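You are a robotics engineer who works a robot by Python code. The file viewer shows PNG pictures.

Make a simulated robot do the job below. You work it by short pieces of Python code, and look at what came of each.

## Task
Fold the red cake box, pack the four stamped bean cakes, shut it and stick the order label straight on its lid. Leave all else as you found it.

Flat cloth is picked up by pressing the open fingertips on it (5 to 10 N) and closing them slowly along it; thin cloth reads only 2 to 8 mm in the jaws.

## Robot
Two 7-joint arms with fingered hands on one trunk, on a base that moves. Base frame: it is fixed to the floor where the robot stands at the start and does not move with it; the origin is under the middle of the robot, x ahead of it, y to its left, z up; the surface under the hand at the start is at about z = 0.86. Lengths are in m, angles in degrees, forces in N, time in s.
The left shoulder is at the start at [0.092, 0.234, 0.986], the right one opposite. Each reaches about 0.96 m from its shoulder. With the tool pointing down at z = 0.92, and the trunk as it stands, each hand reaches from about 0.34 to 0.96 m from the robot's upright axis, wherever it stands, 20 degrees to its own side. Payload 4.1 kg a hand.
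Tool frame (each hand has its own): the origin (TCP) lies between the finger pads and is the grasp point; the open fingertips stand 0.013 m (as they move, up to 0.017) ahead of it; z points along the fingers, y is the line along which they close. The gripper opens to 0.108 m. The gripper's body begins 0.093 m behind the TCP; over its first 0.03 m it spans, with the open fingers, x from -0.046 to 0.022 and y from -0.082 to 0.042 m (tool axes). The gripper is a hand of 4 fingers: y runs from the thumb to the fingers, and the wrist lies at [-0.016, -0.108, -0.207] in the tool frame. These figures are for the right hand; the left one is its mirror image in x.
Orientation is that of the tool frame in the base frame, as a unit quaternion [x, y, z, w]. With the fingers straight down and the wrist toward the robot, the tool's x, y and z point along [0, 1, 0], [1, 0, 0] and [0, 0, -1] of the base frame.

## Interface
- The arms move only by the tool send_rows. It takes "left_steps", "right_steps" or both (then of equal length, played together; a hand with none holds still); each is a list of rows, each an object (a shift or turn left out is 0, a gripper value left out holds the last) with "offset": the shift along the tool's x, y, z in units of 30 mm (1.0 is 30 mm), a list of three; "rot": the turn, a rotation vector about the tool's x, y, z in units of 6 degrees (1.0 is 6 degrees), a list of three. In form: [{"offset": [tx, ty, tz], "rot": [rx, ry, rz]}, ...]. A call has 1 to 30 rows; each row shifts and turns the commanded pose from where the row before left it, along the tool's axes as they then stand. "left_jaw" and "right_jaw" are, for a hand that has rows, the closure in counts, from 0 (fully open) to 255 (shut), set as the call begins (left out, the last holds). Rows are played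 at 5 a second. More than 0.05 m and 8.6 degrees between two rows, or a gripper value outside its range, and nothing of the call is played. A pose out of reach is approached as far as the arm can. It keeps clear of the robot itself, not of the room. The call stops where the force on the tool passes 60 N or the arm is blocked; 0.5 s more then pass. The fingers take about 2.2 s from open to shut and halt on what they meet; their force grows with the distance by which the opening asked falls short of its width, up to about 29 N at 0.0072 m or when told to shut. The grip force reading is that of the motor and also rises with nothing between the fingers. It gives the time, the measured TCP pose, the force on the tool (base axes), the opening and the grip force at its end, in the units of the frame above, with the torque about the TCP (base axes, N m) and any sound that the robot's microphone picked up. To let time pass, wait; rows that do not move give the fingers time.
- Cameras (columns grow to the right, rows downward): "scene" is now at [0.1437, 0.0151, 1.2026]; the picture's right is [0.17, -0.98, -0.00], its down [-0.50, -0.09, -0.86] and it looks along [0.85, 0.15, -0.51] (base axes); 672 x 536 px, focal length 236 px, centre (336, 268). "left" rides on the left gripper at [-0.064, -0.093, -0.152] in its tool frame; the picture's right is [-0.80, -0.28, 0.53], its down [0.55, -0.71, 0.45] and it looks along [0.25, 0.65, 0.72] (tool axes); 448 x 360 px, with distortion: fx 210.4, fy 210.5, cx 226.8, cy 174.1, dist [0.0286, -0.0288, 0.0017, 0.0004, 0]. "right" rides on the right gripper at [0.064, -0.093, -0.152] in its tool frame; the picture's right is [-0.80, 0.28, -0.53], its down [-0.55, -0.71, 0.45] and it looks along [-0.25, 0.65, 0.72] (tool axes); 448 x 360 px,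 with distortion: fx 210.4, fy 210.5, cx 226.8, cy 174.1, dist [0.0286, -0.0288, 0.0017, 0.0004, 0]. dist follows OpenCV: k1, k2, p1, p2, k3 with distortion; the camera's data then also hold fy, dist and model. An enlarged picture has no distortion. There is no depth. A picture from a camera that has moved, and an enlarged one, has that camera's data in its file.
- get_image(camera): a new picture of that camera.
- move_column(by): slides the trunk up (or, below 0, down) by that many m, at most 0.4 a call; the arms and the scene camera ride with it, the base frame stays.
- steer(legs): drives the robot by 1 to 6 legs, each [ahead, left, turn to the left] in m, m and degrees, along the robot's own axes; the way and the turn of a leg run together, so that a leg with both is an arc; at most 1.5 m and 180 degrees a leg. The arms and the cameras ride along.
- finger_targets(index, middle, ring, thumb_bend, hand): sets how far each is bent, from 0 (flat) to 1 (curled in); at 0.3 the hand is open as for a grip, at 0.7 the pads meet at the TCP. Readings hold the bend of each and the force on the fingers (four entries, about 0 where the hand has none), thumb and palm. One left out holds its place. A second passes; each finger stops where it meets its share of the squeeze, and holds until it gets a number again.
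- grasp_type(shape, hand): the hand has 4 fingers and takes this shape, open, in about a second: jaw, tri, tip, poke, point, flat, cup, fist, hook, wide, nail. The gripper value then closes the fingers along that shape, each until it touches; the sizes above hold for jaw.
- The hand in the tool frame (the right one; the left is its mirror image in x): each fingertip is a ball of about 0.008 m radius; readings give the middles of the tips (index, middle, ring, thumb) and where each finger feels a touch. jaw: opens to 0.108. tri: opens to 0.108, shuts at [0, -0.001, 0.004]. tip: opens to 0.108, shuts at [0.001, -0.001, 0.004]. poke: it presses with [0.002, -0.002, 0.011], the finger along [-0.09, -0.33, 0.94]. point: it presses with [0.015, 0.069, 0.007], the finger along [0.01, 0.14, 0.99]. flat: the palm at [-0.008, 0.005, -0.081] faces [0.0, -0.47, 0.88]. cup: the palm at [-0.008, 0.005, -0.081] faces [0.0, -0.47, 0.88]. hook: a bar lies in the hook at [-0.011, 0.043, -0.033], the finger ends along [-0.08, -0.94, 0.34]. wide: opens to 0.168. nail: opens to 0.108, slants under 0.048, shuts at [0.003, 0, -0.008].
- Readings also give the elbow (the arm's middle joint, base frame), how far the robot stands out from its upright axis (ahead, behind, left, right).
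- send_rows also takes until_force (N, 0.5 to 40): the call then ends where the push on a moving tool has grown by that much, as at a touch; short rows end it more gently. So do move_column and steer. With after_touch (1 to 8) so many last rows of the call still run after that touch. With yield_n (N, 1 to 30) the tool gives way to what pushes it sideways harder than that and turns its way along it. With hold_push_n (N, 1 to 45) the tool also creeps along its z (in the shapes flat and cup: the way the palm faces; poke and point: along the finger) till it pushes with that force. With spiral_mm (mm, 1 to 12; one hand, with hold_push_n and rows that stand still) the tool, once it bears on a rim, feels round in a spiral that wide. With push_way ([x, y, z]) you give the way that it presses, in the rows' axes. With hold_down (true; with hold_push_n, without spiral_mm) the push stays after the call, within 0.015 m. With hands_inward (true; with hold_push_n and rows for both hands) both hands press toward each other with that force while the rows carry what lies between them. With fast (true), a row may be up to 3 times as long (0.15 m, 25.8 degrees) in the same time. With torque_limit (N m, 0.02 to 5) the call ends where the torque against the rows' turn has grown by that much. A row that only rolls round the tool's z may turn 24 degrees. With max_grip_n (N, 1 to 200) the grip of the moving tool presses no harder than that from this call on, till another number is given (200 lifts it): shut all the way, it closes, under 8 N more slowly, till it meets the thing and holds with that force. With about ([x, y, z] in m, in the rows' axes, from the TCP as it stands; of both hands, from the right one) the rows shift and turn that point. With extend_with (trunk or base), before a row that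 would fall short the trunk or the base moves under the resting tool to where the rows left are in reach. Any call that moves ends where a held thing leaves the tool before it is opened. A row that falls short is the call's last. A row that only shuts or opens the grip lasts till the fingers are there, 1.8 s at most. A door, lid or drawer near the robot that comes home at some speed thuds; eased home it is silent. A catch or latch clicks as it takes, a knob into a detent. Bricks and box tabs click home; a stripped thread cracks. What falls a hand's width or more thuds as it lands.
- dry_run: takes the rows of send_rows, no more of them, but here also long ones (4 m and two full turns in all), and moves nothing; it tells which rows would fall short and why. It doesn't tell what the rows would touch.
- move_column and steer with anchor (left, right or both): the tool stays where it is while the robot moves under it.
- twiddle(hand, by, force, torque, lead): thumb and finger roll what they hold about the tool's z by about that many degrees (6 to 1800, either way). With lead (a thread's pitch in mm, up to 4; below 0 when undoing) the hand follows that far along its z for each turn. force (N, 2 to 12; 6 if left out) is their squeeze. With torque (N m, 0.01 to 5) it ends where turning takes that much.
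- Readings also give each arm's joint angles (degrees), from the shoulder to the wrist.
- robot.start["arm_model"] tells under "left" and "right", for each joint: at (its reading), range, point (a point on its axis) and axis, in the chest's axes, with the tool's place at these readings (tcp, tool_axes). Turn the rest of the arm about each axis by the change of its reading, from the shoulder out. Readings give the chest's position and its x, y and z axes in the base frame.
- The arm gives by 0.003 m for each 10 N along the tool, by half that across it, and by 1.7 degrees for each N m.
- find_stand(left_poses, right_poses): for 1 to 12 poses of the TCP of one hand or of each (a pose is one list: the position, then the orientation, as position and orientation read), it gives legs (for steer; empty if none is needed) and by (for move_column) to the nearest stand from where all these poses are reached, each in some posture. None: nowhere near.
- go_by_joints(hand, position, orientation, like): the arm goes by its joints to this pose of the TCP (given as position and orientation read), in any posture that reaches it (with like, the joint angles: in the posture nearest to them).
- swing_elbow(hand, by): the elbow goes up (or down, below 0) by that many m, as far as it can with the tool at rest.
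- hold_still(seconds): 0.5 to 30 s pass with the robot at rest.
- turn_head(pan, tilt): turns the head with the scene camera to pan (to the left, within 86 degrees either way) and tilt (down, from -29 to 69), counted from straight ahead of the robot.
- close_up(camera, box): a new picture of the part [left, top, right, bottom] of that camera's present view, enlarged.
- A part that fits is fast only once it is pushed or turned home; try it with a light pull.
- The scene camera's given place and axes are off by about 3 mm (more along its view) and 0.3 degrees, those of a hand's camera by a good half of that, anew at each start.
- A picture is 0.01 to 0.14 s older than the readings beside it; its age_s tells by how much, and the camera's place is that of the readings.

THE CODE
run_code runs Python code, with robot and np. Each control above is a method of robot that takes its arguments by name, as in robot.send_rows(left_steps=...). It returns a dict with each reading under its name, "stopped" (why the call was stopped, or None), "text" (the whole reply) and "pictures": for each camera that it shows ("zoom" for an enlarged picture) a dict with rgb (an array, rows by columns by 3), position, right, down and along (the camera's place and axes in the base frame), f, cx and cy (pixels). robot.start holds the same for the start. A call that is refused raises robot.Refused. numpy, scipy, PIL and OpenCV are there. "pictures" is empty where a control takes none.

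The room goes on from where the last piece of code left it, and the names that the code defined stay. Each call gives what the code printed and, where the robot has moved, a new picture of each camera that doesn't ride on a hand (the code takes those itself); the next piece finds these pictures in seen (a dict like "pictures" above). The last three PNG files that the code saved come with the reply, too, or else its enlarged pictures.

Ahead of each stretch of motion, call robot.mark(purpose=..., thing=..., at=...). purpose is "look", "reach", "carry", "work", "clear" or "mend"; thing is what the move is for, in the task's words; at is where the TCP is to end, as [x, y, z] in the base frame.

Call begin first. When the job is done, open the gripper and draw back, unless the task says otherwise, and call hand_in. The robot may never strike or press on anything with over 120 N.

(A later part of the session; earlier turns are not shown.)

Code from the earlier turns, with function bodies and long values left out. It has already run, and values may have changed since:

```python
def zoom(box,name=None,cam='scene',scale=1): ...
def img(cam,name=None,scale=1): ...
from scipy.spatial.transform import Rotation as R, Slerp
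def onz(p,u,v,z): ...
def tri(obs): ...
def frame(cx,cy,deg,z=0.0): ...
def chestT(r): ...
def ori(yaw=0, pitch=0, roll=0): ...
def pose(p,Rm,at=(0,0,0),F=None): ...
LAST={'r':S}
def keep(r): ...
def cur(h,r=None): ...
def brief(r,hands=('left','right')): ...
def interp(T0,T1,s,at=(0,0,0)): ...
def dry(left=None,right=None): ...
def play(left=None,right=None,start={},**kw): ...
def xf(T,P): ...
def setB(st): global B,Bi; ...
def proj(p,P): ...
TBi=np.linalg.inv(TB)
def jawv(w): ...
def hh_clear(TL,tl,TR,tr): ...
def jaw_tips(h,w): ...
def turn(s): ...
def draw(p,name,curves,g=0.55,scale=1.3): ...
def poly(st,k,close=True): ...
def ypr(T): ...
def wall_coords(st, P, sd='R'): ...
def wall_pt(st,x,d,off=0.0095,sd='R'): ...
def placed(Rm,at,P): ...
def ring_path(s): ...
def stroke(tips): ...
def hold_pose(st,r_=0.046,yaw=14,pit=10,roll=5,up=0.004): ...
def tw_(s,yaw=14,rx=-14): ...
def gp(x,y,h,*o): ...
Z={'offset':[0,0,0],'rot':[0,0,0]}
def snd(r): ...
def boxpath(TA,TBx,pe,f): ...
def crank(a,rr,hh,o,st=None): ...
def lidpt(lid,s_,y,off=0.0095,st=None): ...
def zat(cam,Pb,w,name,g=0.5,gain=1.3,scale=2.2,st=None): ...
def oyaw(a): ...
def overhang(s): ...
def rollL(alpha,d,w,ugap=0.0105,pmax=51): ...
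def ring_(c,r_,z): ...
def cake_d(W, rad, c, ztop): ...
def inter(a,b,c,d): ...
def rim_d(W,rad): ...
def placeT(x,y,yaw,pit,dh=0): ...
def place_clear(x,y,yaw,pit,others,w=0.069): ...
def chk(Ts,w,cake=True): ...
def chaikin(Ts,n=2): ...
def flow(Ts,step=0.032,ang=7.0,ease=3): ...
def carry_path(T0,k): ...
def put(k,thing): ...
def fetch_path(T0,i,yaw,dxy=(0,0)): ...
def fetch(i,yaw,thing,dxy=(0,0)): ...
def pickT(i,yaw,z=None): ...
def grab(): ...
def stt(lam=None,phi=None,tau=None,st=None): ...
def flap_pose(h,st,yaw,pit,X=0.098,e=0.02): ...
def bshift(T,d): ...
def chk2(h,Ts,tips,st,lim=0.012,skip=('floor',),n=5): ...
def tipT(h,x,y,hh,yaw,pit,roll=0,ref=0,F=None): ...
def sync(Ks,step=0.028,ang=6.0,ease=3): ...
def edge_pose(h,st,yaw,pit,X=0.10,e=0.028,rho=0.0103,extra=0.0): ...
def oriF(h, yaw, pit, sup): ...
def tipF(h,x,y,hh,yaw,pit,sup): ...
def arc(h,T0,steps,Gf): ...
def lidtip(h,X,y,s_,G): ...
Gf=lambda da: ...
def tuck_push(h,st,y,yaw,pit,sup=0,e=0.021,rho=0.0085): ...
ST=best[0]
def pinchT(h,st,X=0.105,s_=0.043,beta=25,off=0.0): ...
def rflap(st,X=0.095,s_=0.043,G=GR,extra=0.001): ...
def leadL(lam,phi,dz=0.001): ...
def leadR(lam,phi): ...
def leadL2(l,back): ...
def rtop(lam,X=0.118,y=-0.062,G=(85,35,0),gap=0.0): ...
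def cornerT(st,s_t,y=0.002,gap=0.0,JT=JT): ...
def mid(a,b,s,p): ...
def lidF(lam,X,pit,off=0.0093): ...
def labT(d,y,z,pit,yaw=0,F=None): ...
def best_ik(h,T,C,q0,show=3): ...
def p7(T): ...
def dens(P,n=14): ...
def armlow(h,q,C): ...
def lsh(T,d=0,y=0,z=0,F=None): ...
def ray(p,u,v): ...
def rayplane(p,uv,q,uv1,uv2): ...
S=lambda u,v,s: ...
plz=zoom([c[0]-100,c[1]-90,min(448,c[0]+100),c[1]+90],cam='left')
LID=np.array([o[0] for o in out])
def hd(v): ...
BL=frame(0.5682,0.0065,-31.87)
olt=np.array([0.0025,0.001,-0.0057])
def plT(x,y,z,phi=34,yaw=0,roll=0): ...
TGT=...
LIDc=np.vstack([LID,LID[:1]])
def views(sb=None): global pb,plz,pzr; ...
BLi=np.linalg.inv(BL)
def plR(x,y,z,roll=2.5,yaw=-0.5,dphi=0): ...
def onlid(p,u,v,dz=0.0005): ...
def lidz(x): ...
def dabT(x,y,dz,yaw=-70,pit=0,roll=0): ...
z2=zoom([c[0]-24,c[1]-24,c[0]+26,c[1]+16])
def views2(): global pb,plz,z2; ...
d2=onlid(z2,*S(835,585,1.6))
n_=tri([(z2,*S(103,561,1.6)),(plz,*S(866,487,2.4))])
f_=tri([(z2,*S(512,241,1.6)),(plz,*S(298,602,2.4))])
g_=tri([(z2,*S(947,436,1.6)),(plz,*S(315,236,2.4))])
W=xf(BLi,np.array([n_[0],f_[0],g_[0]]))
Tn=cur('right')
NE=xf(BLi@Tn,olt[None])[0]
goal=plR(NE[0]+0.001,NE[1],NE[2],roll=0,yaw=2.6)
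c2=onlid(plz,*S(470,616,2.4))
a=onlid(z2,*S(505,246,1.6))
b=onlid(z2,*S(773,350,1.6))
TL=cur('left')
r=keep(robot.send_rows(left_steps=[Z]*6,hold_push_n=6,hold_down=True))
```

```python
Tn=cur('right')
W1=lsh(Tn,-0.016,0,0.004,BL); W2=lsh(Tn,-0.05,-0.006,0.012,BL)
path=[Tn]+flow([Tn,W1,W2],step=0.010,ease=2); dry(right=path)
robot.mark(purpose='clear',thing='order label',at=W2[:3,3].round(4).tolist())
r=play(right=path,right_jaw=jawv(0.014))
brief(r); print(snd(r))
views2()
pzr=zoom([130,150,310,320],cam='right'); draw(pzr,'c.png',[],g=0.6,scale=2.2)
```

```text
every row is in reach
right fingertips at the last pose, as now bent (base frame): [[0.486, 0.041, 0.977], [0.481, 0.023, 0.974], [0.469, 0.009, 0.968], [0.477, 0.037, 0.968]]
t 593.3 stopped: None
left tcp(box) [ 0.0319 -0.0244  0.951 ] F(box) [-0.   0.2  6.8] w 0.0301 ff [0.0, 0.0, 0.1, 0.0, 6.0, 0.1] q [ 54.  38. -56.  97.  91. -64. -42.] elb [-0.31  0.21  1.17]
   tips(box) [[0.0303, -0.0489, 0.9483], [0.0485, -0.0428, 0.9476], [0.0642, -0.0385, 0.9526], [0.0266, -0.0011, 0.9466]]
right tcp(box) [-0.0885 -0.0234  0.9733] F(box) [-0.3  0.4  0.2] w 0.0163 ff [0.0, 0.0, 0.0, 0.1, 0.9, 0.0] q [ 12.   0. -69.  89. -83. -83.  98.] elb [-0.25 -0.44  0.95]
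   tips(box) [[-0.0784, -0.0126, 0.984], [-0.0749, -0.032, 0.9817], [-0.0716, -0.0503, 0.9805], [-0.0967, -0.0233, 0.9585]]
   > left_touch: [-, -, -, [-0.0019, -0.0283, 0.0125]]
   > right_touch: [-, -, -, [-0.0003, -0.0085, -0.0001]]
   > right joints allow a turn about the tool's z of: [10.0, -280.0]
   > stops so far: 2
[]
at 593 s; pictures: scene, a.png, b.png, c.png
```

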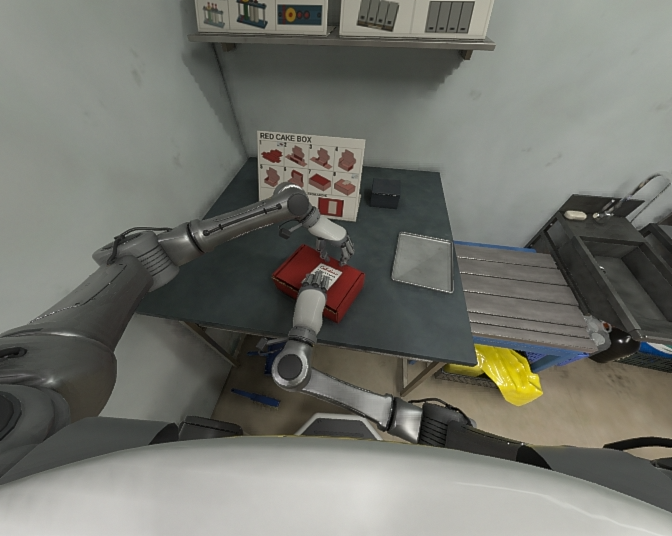

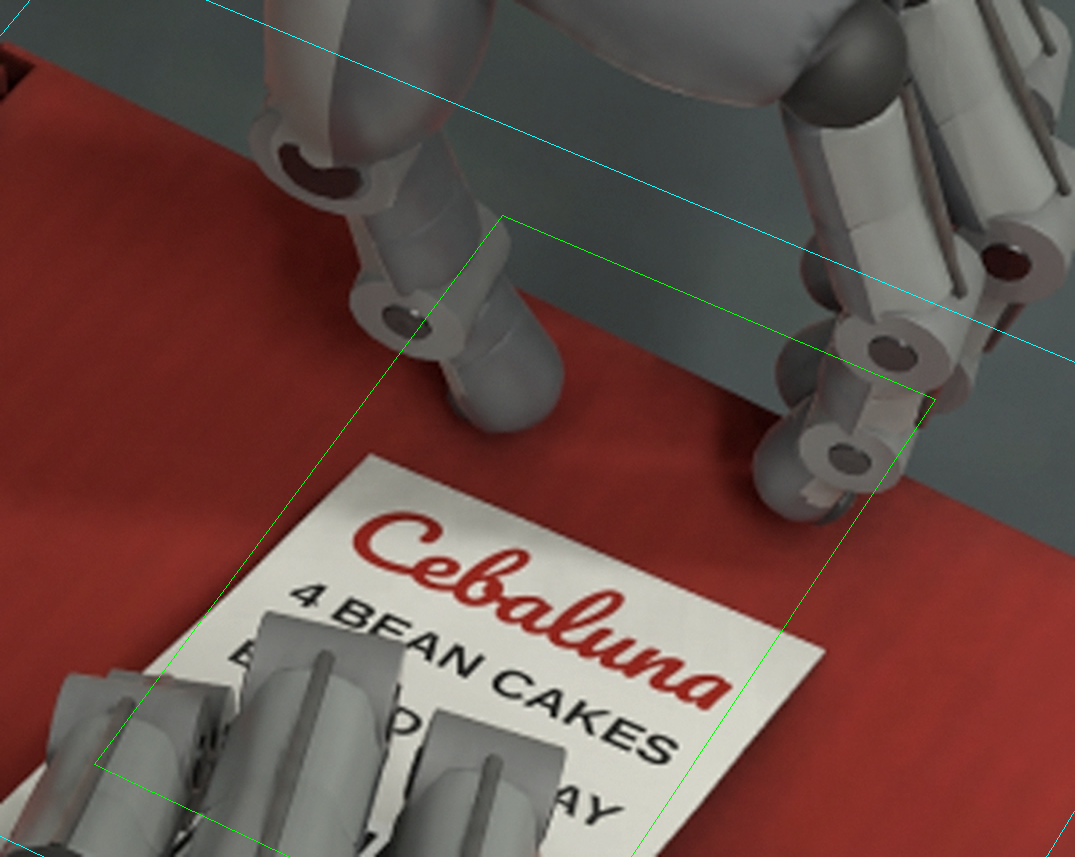

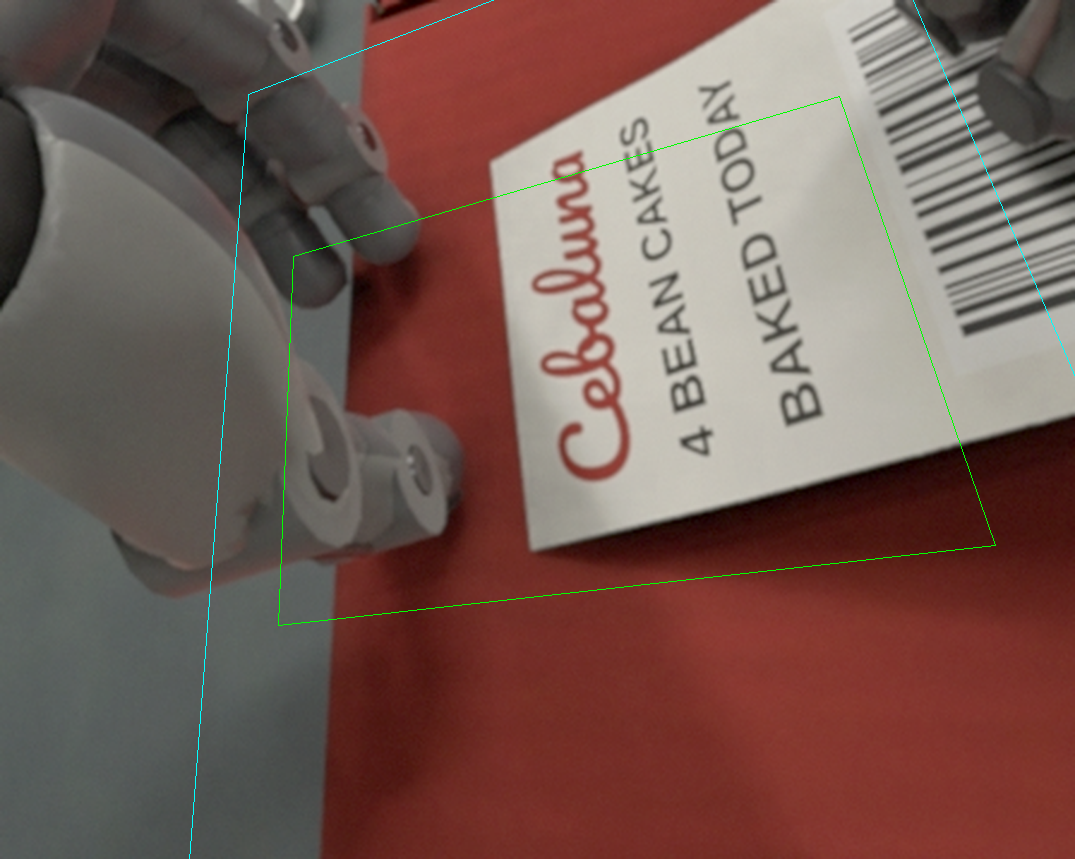

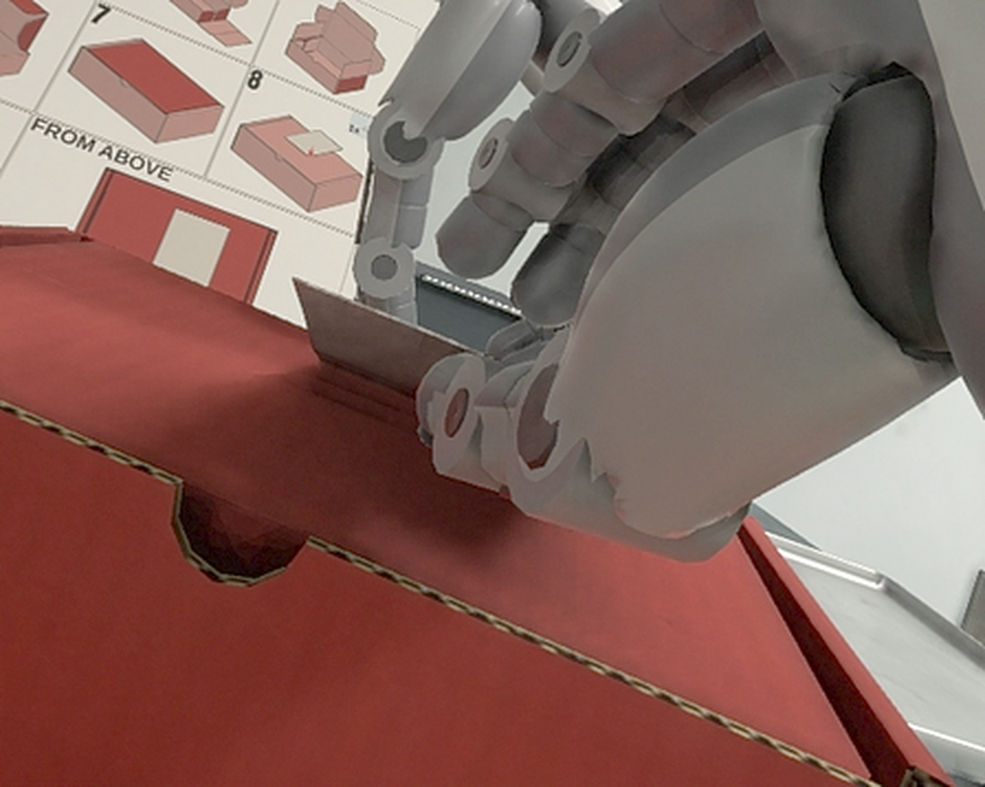

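```python
ps=img('scene'); c=proj(ps,LID).mean(0)+[-5,9]; pb=zoom([c[0]-56,c[1]-45,c[0]+56,c[1]+45]); draw(pb,'a.png',[],g=0.6,scale=1.6)
pl=img('left'); plz=zoom([190,90,448,320],cam='left'); draw(plz,'b.png',[],g=0.7,scale=2.4)
pzr=zoom([170,195,260,270],cam='right'); draw(pzr,'c.png',[],g=0.6,scale=2.2)
print(LAST['r']['text'])
```

```text
time_s: 593.3
left_position: [0.5807, -0.0298, 0.951]
left_orientation: [0.992, -0.122, -0.002, 0.026]
left_wrist_force: [0.1, 0.2, 6.8]
left_still pressing with: 6
left_wrist_torque: [0.18, 0.01, -0.01]
left_width: 0.0301
left_gripper_force: 0.0
left_shape: jaw
left_bend: [0.59, 0.59, 0.59, 0.59]
left_finger forces: [0.0, 0.0, 0.1, 0.0, 6.0, 0.1]
left_fingertips: [[-0.009, 0.0227, 0.0039], [0.0102, 0.0224, 0.0046], [0.0265, 0.0234, -0.0003], [0.0021, -0.024, 0.0032]]
left_touch: [-, -, -, [-0.0019, -0.0283, 0.0125]]
left_joint angles: [54.0, 37.8, -56.0, 96.6, 90.7, -63.5, -41.7]
left_elbow: [0.4134, 0.3558, 1.167]
right_position: [0.479, 0.0346, 0.9733]
right_orientation: [0.72, 0.499, 0.352, 0.33]
right_wrist_force: [0.0, 0.5, 0.2]
right_wrist_torque: [0.01, -0.02, 0.02]
right_width: 0.0163
right_gripper_force: 0.0
right_shape: jaw
right_bend: [0.64, 0.66, 0.65, 0.63]
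right_finger forces: [0.0, 0.0, 0.0, 0.1, 0.9, 0.0]
right_fingertips: [[0.0092, 0.0147, 0.0057], [-0.0105, 0.0145, 0.0032], [-0.0289, 0.0151, 0.0002], [-0.0002, -0.0168, 0.0016]]
right_touch: [-, -, -, [-0.0003, -0.0085, -0.0001]]
right_joint angles: [12.2, 0.3, -69.4, 89.1, -82.8, -82.9, 98.2]
right_elbow: [0.1196, -0.2289, 0.9473]
right joints allow a turn about the tool's z of: [10.0, -280.0]
trunk travel left (down, up): [-0.823, 0.117]
robot x, y, heading: [-0.0222, -0.0104, -5.8]
stands out: [0.687, 0.289, 0.48, 0.302]
chest position: [-0.0173, -0.0031, 1.3155]
chest axes: [[0.9948, -0.102, -0.0027], [0.102, 0.9948, -0.001], [0.0028, 0.0007, 1.0]]
head pan, tilt: [3.1, 52.0]
stops so far: 2
at 593 s; pictures: a.png, b.png, c.png
```

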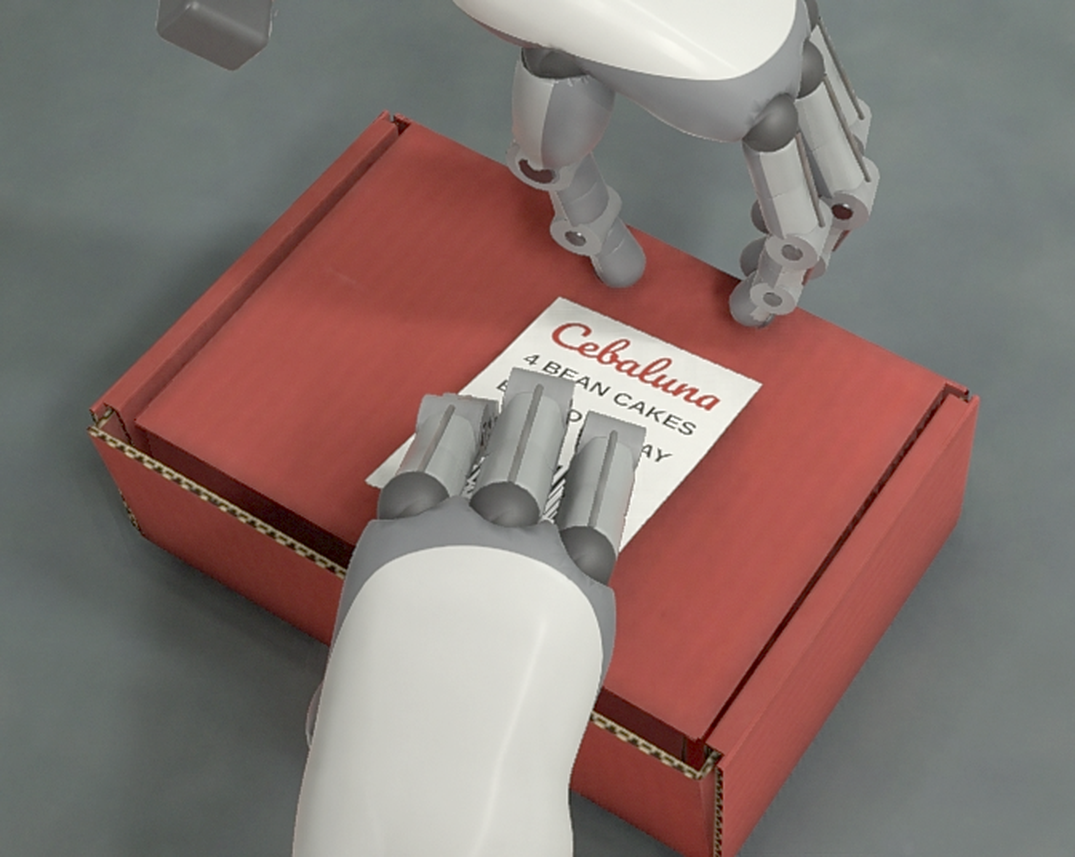

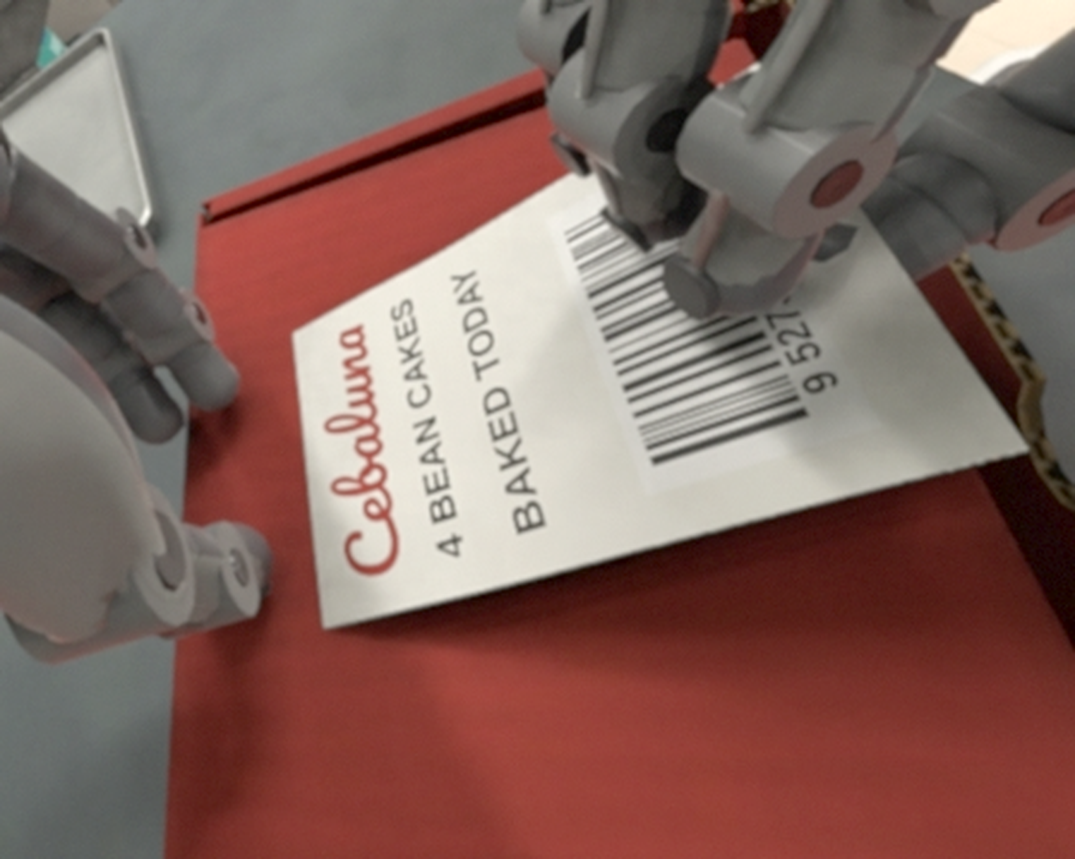

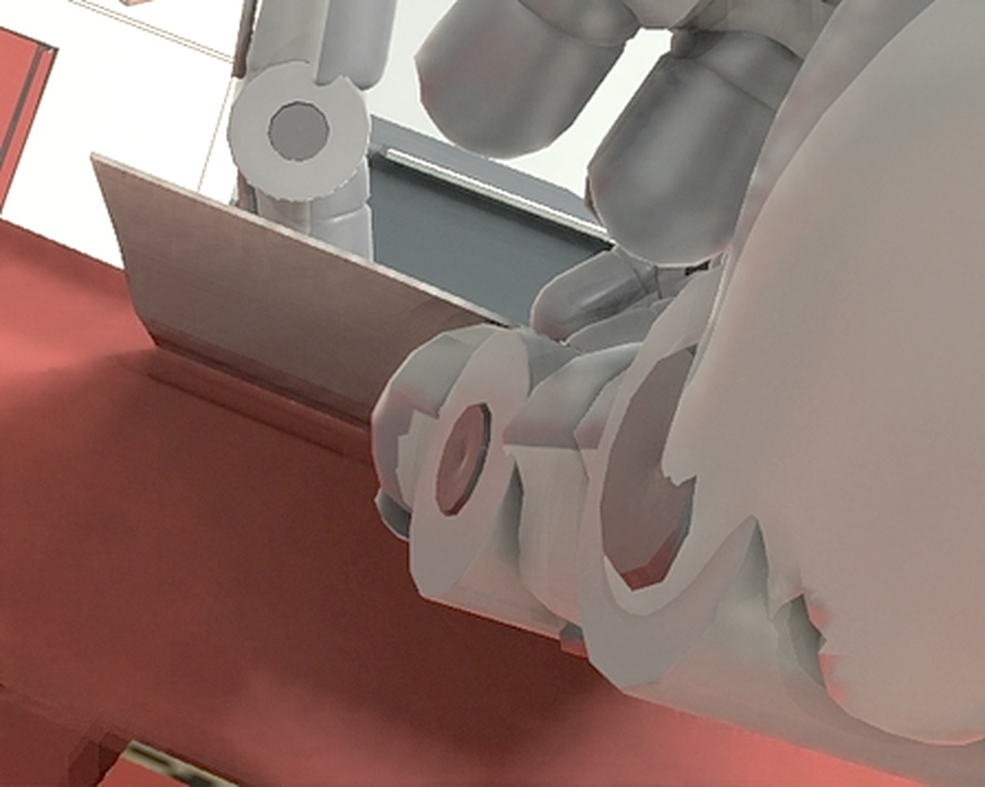

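```python
sc=[(411,122),(947,391),(703,738),(135,425)]
zs=(0.9359,0.9370,0.9320,0.9296)
LS=np.array([onz(pb,*S(*a,1.6),z) for a,z in zip(sc,zs)]); print(LS.round(4),hd(LS[0]-LS[1])-90,hd(LS[3]-LS[2])-90,hd(LS[0]-LS[3]),hd(LS[1]-LS[2]),LS.mean(0))
print(tri([(pb,*S(947,391,1.6)),(plz,*S(208,223,2.4))]))
BL0=BL.copy()
hh=np.mean([hd(LS[0]-LS[1])-90,hd(LS[3]-LS[2])-90,hd(LS[0]-LS[3]),hd(LS[1]-LS[2])])
BL=frame(LS.mean(0)[0],LS.mean(0)[1],hh); BLi=np.linalg.inv(BL); print(hh, xf(np.linalg.inv(BL0),LS.mean(0)[None]))
f_=tri([(pb,*S(560,297,1.6)),(plz,*S(323,629,2.4))]); g_=tri([(pb,*S(762,384,1.6)),(plz,*S(293,333,2.4))]); n_=tri([(pb,*S(364,482,1.6)),(plz,*S(1031,453,2.4)),(pzr,*S(91,153,2.2))])
W=xf(BLi,np.array([n_[0],f_[0],g_[0]])); print(W.round(4),n_[1],f_[1],g_[1],hd(W[1]-W[0]),hd(W[1]-W[2])-90,np.linalg.norm(W[1]-W[0]))
for h in ('left','right'): print(h,xf(BLi@cur(h),np.array(LAST['r'][h+'_fingertips'])).round(4).tolist())
print(xf(BLi@cur('right'),np.array([[-0.0003,-0.0085,-0.0001]])))
print(xf(TBi,xf(BL,np.array([[-0.085,0.12,0],[-0.085,-0.12,0]]))))
```

```text
[[ 0.6638  0.0647  0.9359]
 [ 0.5355 -0.1119  0.937 ]
 [ 0.4174 -0.0275  0.932 ]
 [ 0.5396  0.1503  0.9296]] -35.98588044706351 -34.51927189089278 -34.56632345842702 -35.553426212587674 [0.5391 0.0189 0.9336]
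(array([ 0.5358, -0.1118,  0.936 ]), [np.float64(0.0004585673316650927), np.float64(0.00045856733166536027)])
-35.15622550224275 [[-0.0313 -0.0048  0.9336]]
[[-0.0717  0.0134  0.9667]
 [ 0.0378  0.0189  0.9363]
 [ 0.0427 -0.0571  0.9366]] [np.float64(0.0012430282728262236), np.float64(0.0019486175243449697), np.float64(0.0028729702182364314)] [np.float64(0.00014397055524174155), np.float64(0.0001439705552418)] [np.float64(0.00027965989805600096), np.float64(0.0002796598980561085)] 2.8417735645157527 3.7125932828560053 0.11376324944166573
left [[0.0619, -0.0404, 0.9483], [0.0797, -0.0333, 0.9476], [0.0952, -0.0281, 0.9526], [0.0554, 0.0071, 0.9466]]
right [[-0.0487, -0.0104, 0.984], [-0.0441, -0.0296, 0.9817], [-0.0397, -0.0477, 0.9805], [-0.0663, -0.0221, 0.9585]]
[[-0.0629 -0.0225  0.9663]]
[[0.1447 0.243  0.    ]
 [0.0499 0.0225 0.    ]]
at 593 s; pictures: none, as the robot has not moved
```

```python
u=190+838/2.4*(258/448); v=90+243/2.4*(258/448); print(u,v)
pl=img('left'); c=proj(pl,xf(cur('right'),np.array([[-0.0003,-0.0085,-0.0001]])))[0]; print(c)
za=zoom([c[0]-35,c[1]-28,c[0]+35,c[1]+28],cam='left'); draw(za,'a.png',[],g=0.7,scale=2.2)
pr=img('right'); c=proj(pr,xf(cur('right'),np.array([[-0.0003,-0.0085,-0.0001]])))[0]; print(c)
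zb=zoom([c[0]-30,c[1]-24,c[0]+30,c[1]+24],cam='right'); draw(zb,'b.png',[],g=0.6,scale=2.2)
```

```text
391.0825892857143 148.30915178571428
[402.978  159.6634]
[221.0185 226.1242]
at 593 s; pictures: a.png, b.png
```

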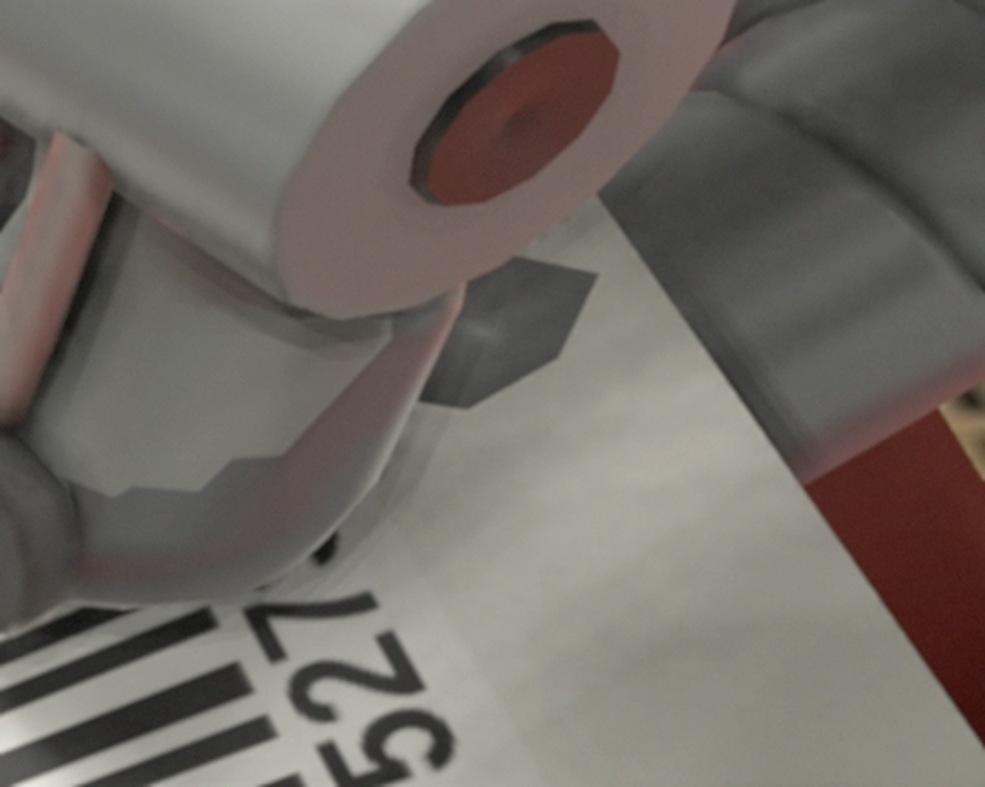

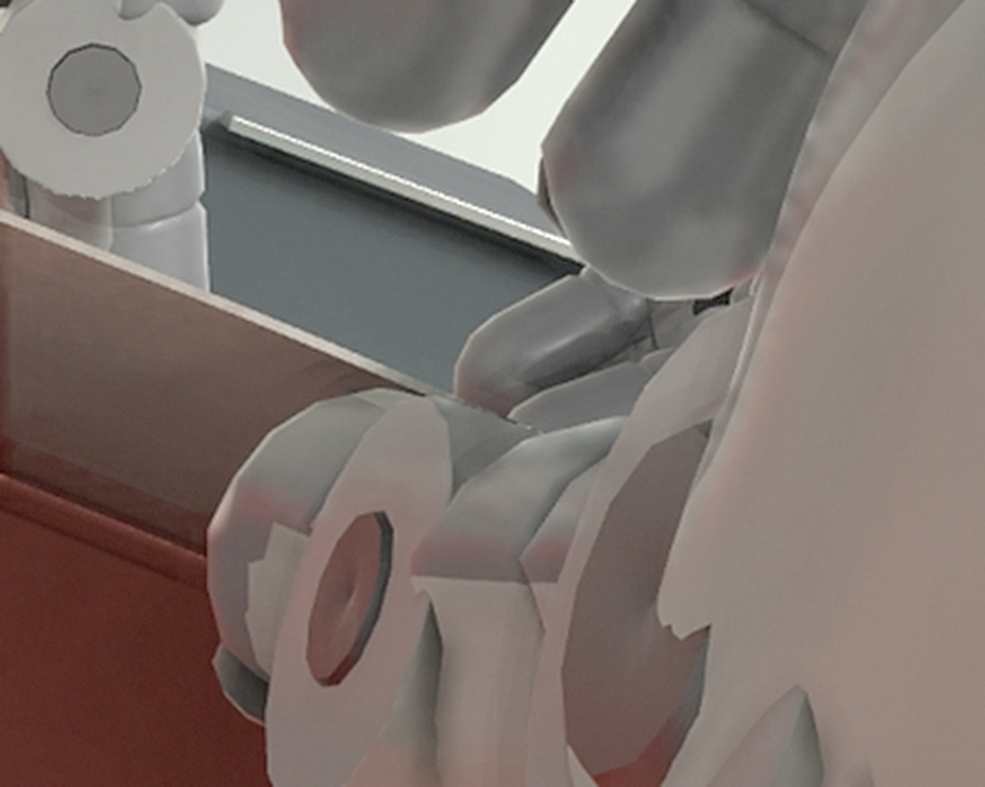

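```python
ST.update(x=BL[0,3]-0.0017,y=BL[1,3]+0.001,h=hh); setB(ST)
def relid():
    global TGT,LIDc,LID
    TGT=xf(BL,np.array([[0.0575,0.0185,0.9368],[0.0575,-0.0565,0.9368],[-0.0575,-0.0565,0.9324],[-0.0575,0.0185,0.9324],[0.0575,0.0185,0.9368]]))
    LID=xf(BL,np.array([[0.074,0.108,0.9374],[0.074,-0.108,0.9374],[-0.074,-0.108,0.9318],[-0.074,0.108,0.9318]])); LIDc=np.vstack([LID,LID[:1]])
relid()
TL=cur('left'); Tn=cur('right')
piv=xf(np.linalg.inv(Tn),xf(BL,np.array([[-0.0697,-0.0240,0.9667]])))[0]; print(piv)
def mvR(T,dx,dy,dz,yaw):
    Tb=BLi@T; p=xf(Tb,piv[None])[0]+[dx,dy,dz]
    return pose(p,R.from_euler('z',yaw,degrees=True).as_matrix()@Tb[:3,:3],at=piv,F=BL)
goal=mvR(Tn,0.0175,0.005,-0.006,-3.2)
LP=pose((0.034,0.088,0.975),ori(-86,0),F=BL)
C=chestT(LAST['r']); print(best_ik('left',LP,C,LAST['r']['left_joint angles'])[1], best_ik('left',lsh(LP,0,0,-0.055,BL),C,LAST['r']['left_joint angles'])[1],best_ik('left',lsh(LP,-0.08,0,-0.055,BL),C,LAST['r']['left_joint angles'])[1])
pl_=flow([TL,lsh(TL,0,0.004,0.03,BL),LP],step=0.018,ease=2)
pr_=[Tn,Tn]+flow([Tn,mvR(Tn,0.012,0.003,-0.001,-2),goal],step=0.005,ease=2)
print(len(pl_),len(pr_)); dry(left=pl_,right=pr_)
n=max(len(pl_),len(pr_)); print([hh_clear(pl_[min(i,len(pl_)-1)],jaw_tips('left',0.03),pr_[min(i,len(pr_)-1)],jaw_tips('right',0.016))[0] for i in range(n)])
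```

```text
[ 0.0007 -0.012  -0.006 ]
('near', [[59.0, 43.0, -54.0, 85.0, 105.0, -80.0, -69.0]], [[0.42, 0.37, 1.21]]) ('near', [[56.0, 40.0, -56.0, 80.0, 103.0, -77.0, -74.0]], [[0.42, 0.36, 1.18]]) ('near', [[49.0, 50.0, -55.0, 98.0, 102.0, -74.0, -69.0]], [[0.38, 0.44, 1.18]])
8 7
every row is in reach
left fingertips at the last pose, as now bent (base frame): [[0.598, 0.057, 0.966], [0.614, 0.047, 0.966], [0.629, 0.038, 0.97], [0.632, 0.091, 0.967]]
right fingertips at the last pose, as now bent (base frame): [[0.51, 0.031, 0.98], [0.502, 0.013, 0.976], [0.494, -0.003, 0.976], [0.49, 0.032, 0.954]]
[0.08, 0.084, 0.079, 0.071, 0.066, 0.062, 0.064, 0.067]
at 593 s; pictures: scene
```

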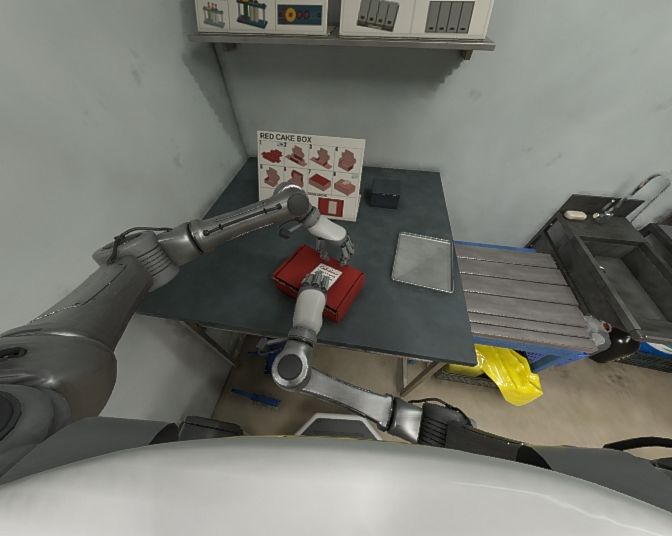

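```python
robot.mark(purpose='mend',thing='order label',at=goal[:3,3].round(4).tolist())
r=play(left=pl_,right=pr_)
r=keep(robot.grasp_type(shape='flat',hand='left'))
brief(r); print(r['left_fingertips'],r['left_bend'])
views2()
```

```text
t 596.3 stopped: None
left tcp(box) [0.0355 0.088  0.971 ] F(box) [ 0.3 -1.  -0.4] w 0.1037 ff [0.1, 0.1, 0.0, 0.1, 0.0, 0.0] q [ 57.  42. -52.  86. 104. -81. -69.] elb [-0.3   0.22  1.2 ]
   tips(box) [[0.0299, -0.015, 0.9955], [0.0538, -0.0198, 0.9865], [0.0771, -0.0115, 0.994], [0.0253, 0.0349, 0.9999]]
right tcp(box) [-0.0384 -0.0172  0.9678] F(box) [ 0.2  0.  -0.5] w 0.0145 ff [0.0, 0.1, 0.0, 0.0, 0.9, 0.0] q [ 13.  -1. -67.  86. -83. -84. 100.] elb [-0.2  -0.43  0.94]
   tips(box) [[-0.0285, -0.0064, 0.9786], [-0.0248, -0.0257, 0.9762], [-0.0214, -0.044, 0.975], [-0.0458, -0.0159, 0.9512]]
   > right_touch: [-, -, -, [0.0004, -0.0101, 0.0019]]
   > stops so far: 2
[[-0.0127, 0.1024, -0.0242], [0.0108, 0.1088, -0.0152], [0.0346, 0.1022, -0.0228], [-0.0139, 0.0523, -0.0288]] [0.02, 0.03, 0.03, 0.73]
at 596 s; pictures: scene, a.png, b.png, c.png
```

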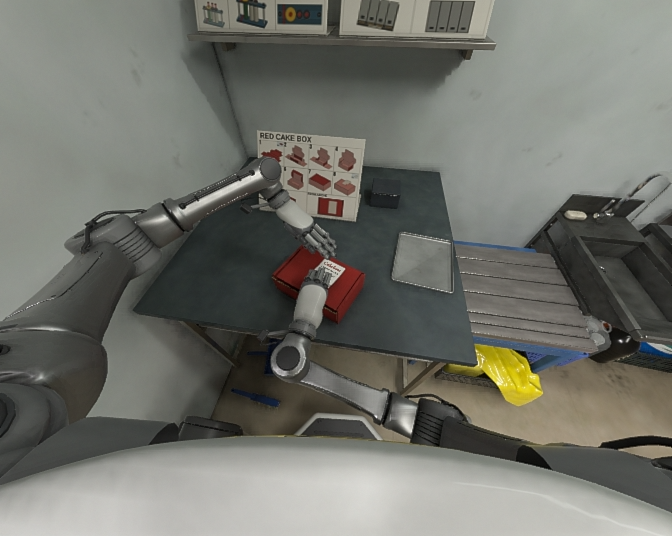

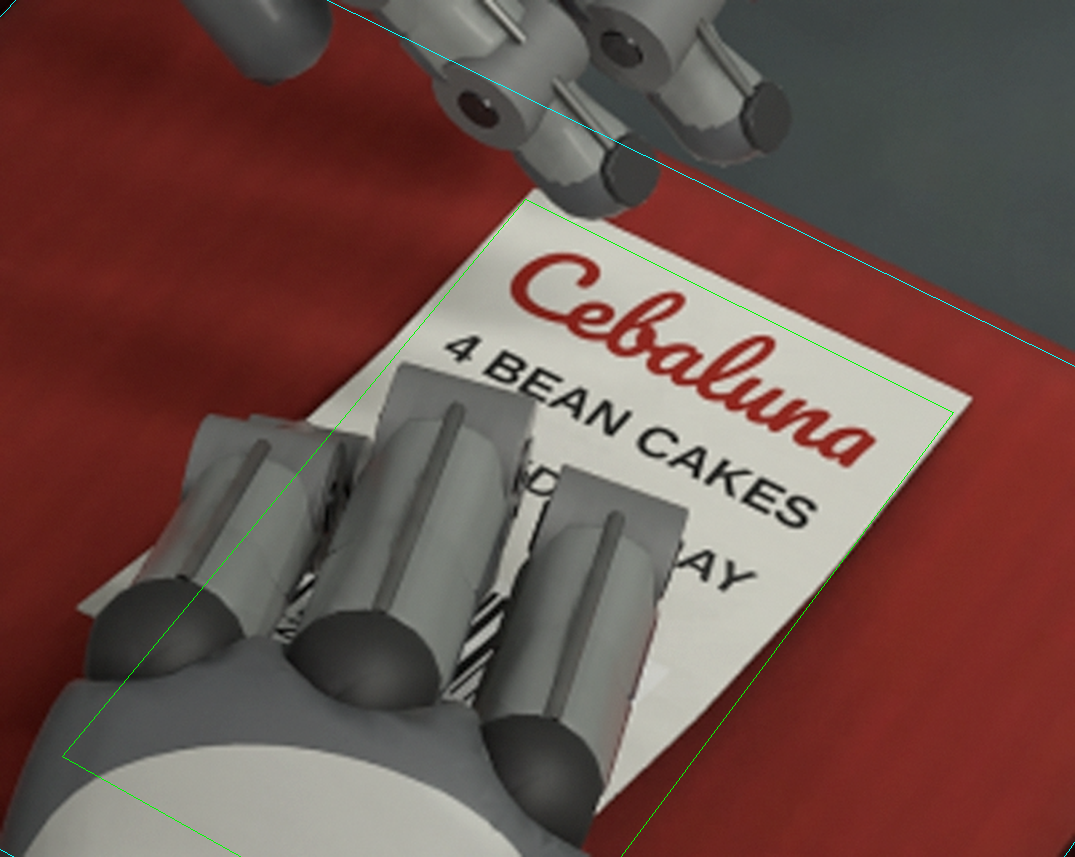

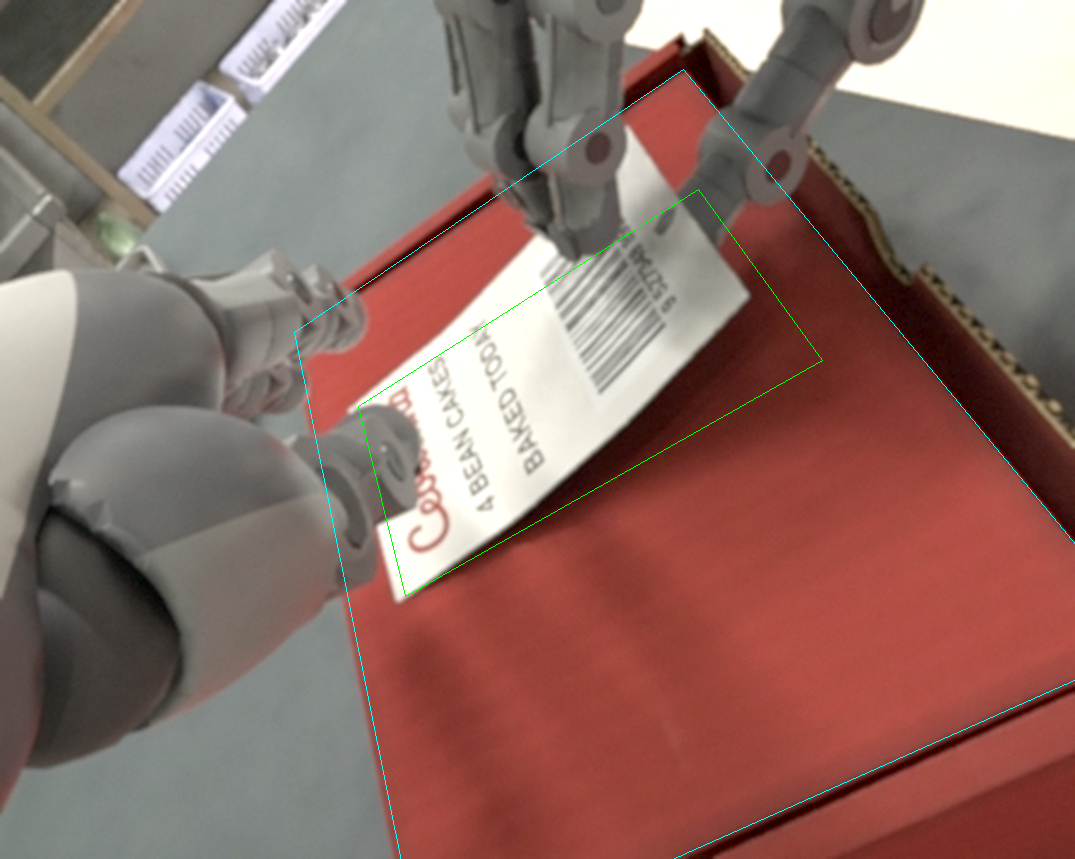

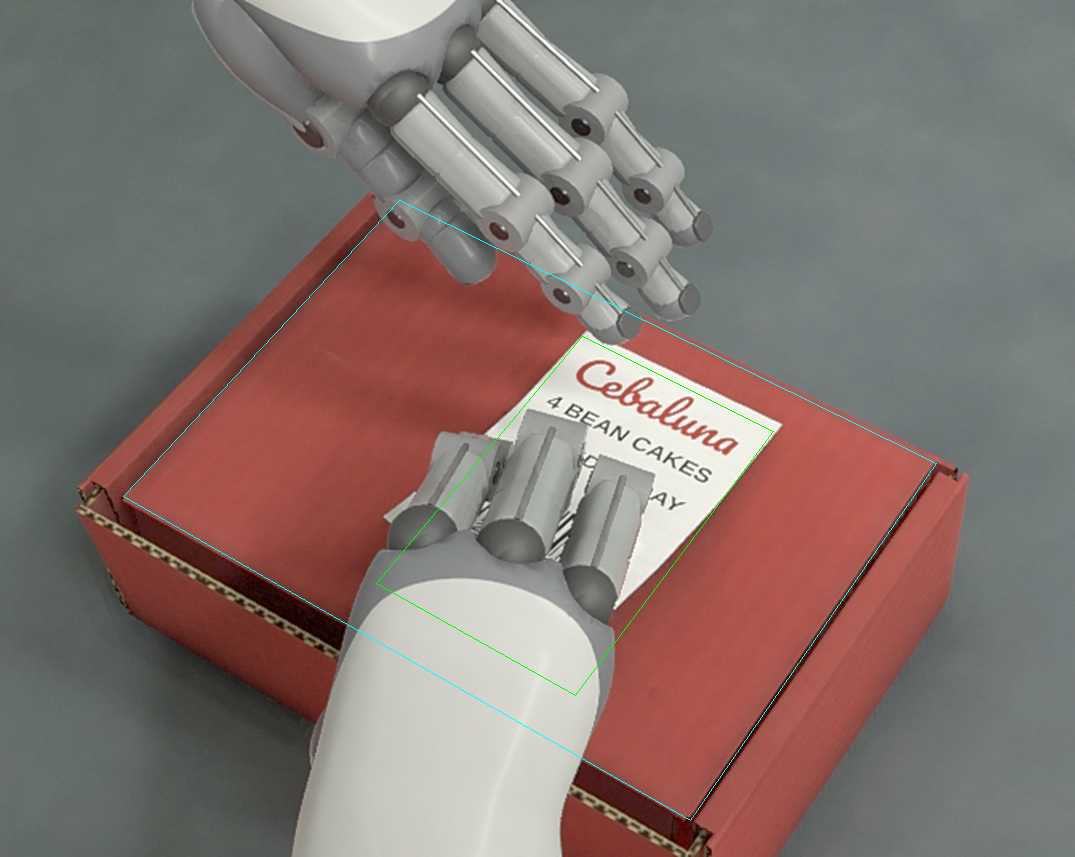

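```python
a=onlid(z2,*S(535,188,1.6)); b=onlid(z2,*S(972,398,1.6)); print(a.round(4),b.round(4),hd(a-b)-90)
a=onlid(z2,*S(665,154,1.6)); b=onlid(z2,*S(1074,351,1.6)); print('rear',a.round(4),b.round(4),hd(a-b)-90)
n_=tri([(z2,*S(78,608,1.6)),(plz,*S(750,296,2.4))]); f_=tri([(z2,*S(535,188,1.6)),(plz,*S(397,603,2.4))]); W=xf(BLi,np.array([n_[0],f_[0]])); print(W.round(4),n_[1],f_[1],hd(W[1]-W[0]))
robot.mark(purpose='reach',thing='order label',at=xf(BL,np.array([[0.026,0.086,0.93]]))[0].round(4).tolist())
r=keep(robot.finger_targets(index=0.085,ring=0.08,hand='left'))
brief(r,('left',)); print(r['left_fingertips'],r['left_bend'])
```

```text
[0.0598 0.0183 0.9374] [ 0.0609 -0.0576  0.9374] 0.8217782045441595
rear [0.0755 0.0052 0.938 ] [ 0.0759 -0.0659  0.938 ] 0.3872401770140783
[[-0.0504  0.0171  0.9609]
 [ 0.0604  0.0187  0.9366]] [np.float64(0.0001800096112038492), np.float64(0.00018000961120392302)] [np.float64(7.259762214751113e-05), np.float64(7.259762214757473e-05)] 0.8229162264029835
t 597.2 stopped: None
left tcp(box) [0.0355 0.0881 0.9709] F(box) [0.6 0.4 0.1] w 0.0289 ff [0.0, 0.0, 0.0, 0.1, 0.0, 0.1] q [ 57.  42. -52.  86. 104. -81. -69.] elb [-0.3   0.22  1.2 ]
   tips(box) [[0.0306, -0.0075, 0.9873], [0.0542, -0.0259, 0.9918], [0.0751, -0.0056, 0.9878], [0.0254, 0.0339, 1.0015]]
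   > left_mean force: [0.01, 0.35, -0.14]
   > right_mean force: [0.23, 0.31, 0.13]
   > right_touch: [-, -, -, [0.0004, -0.0095, 0.0023]]
   > stops so far: 2
[[-0.0116, 0.095, -0.0161], [0.0106, 0.1151, -0.0206], [0.0329, 0.0963, -0.0167], [-0.0139, 0.0534, -0.0304]] [0.08, 0.0, 0.08, 0.7]
at 597 s; pictures: scene
```

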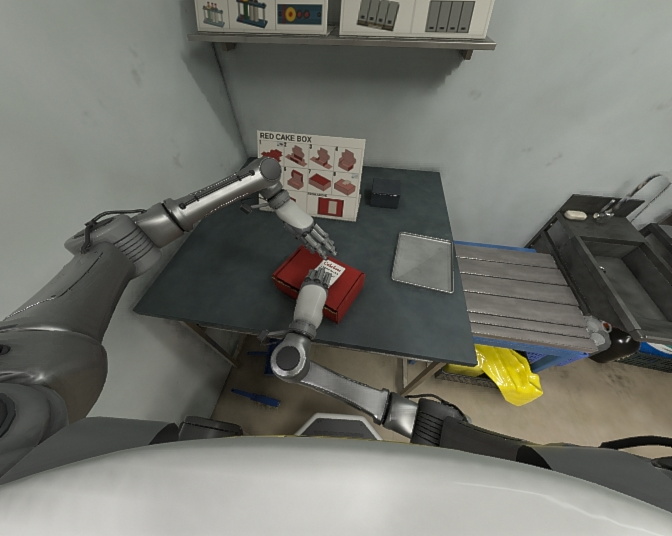

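```python
FT=np.array(LAST['r']['left_fingertips'])
def padT(x,y,dz,yaw=-86,pit=-9,roll=0): return pose((x,y,lidz(x)+0.008+dz),ori(yaw,pit,roll),at=FT[1],F=BL)
for roll in (-3,0,3):
    W=xf(BLi@padT(0.045,-0.029,0,roll=roll),FT); print(roll,W.round(4).tolist(),(W[:,2]-lidz(W[:,0])-0.008).round(4))
```

```text
-3 [[0.0214, -0.01, 0.9442], [0.045, -0.029, 0.9443], [0.0658, -0.0083, 0.9422], [0.0175, 0.0286, 0.9649]] [ 0.0008  0.     -0.0029  0.0216]
0 [[0.0214, -0.01, 0.943], [0.045, -0.029, 0.9443], [0.0659, -0.0083, 0.9434], [0.0164, 0.0286, 0.9636]] [-0.0004  0.     -0.0017  0.0204]
3 [[0.0215, -0.01, 0.9418], [0.045, -0.029, 0.9443], [0.0659, -0.0083, 0.9446], [0.0154, 0.0285, 0.9623]] [-0.0016  0.     -0.0005  0.0191]
at 597 s; pictures: none, as the robot has not moved
```

```python
PA=padT(0.045,-0.029,0.004,roll=1.5)
pl_=flow([cur('left'),padT(0.046,-0.029,0.02,roll=1.5),PA],step=0.012,ease=2); dry(left=pl_)
print([hh_clear(T,FT,cur('right'),np.array(LAST['r']['right_fingertips'])) for T in pl_[::2]+[PA]])
robot.mark(purpose='work',thing='order label',at=PA[:3,3].round(4).tolist())
r=play(left=pl_)
brief(r,('left',))
dn=cur('left')[:3,:3].T@np.array([0,0,-1.0])
if not r['stopped']:
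    r=keep(robot.send_rows(left_steps=[Z]*7,hold_push_n=12,push_way=dn.round(4).tolist(),hold_down=True))
    brief(r); print(snd(r))
views2()
```

```text
every row is in reach
left fingertips at the last pose, as now bent (base frame): [[0.551, -0.001, 0.946], [0.56, -0.03, 0.948], [0.589, -0.025, 0.947], [0.569, 0.034, 0.966]]
[(0.04, 'index tip', 'middle tip'), (0.034, 'index', 'index tip'), (0.034, 'index', 'index tip')]
t 598.3 stopped: None
left tcp(box) [0.0286 0.0881 0.9443] F(box) [ 0.3 -0.1 -0.9] w 0.0281 ff [0.1, 0.0, 0.1, 0.1, 0.0, 0.1] q [ 57.  43. -58.  93.  94. -76. -63.] elb [-0.31  0.22  1.19]
   tips(box) [[0.0236, -0.0076, 0.9442], [0.0476, -0.0277, 0.9469], [0.0685, -0.0069, 0.9466], [0.0183, 0.0297, 0.9656]]
   > right_touch: [-, -, -, [-0.0002, -0.0109, 0.002]]
   > left joints allow a turn about the tool's z of: [140.0, -120.0]
   > stops so far: 2
t 600.3 stopped: None
left tcp(box) [0.0289 0.0866 0.9344] F(box) [-0.7  1.1  9. ] w 0.0327 ff [0.4, 1.4, 6.9, 0.0, 0.1, 0.0] q [ 56.  43. -57.  91.  95. -76. -65.] elb [-0.31  0.22  1.19]
   tips(box) [[0.0228, -0.0157, 0.942], [0.0474, -0.0307, 0.9424], [0.0679, -0.009, 0.9398], [0.0181, 0.0289, 0.9572]]
right tcp(box) [-0.0389 -0.0174  0.9679] F(box) [-0.2 -0.1  0.2] w 0.0142 ff [0.1, 0.0, 0.0, 0.0, 0.8, 0.0] q [ 13.  -1. -67.  86. -83. -84. 100.] elb [-0.2  -0.43  0.95]
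   tips(box) [[-0.0289, -0.0066, 0.9787], [-0.0252, -0.0259, 0.9763], [-0.0218, -0.0442, 0.975], [-0.0461, -0.0165, 0.9509]]
   > left_mean force: [0.76, 1.66, 6.62]
   > left_touch: [[-0.0167, 0.0995, -0.0144], [0.0102, 0.118, -0.0148], [0.0333, 0.0979, -0.0113], -]
   > right_mean force: [0.52, -0.31, -0.1]
   > right_touch: [-, -, -, [0.0004, -0.0109, -0.0016]]
   > left joints allow a turn about the tool's z of: [140.0, -110.0]
   > stops so far: 2
[]
at 600 s; pictures: scene, a.png, b.png, c.png
```

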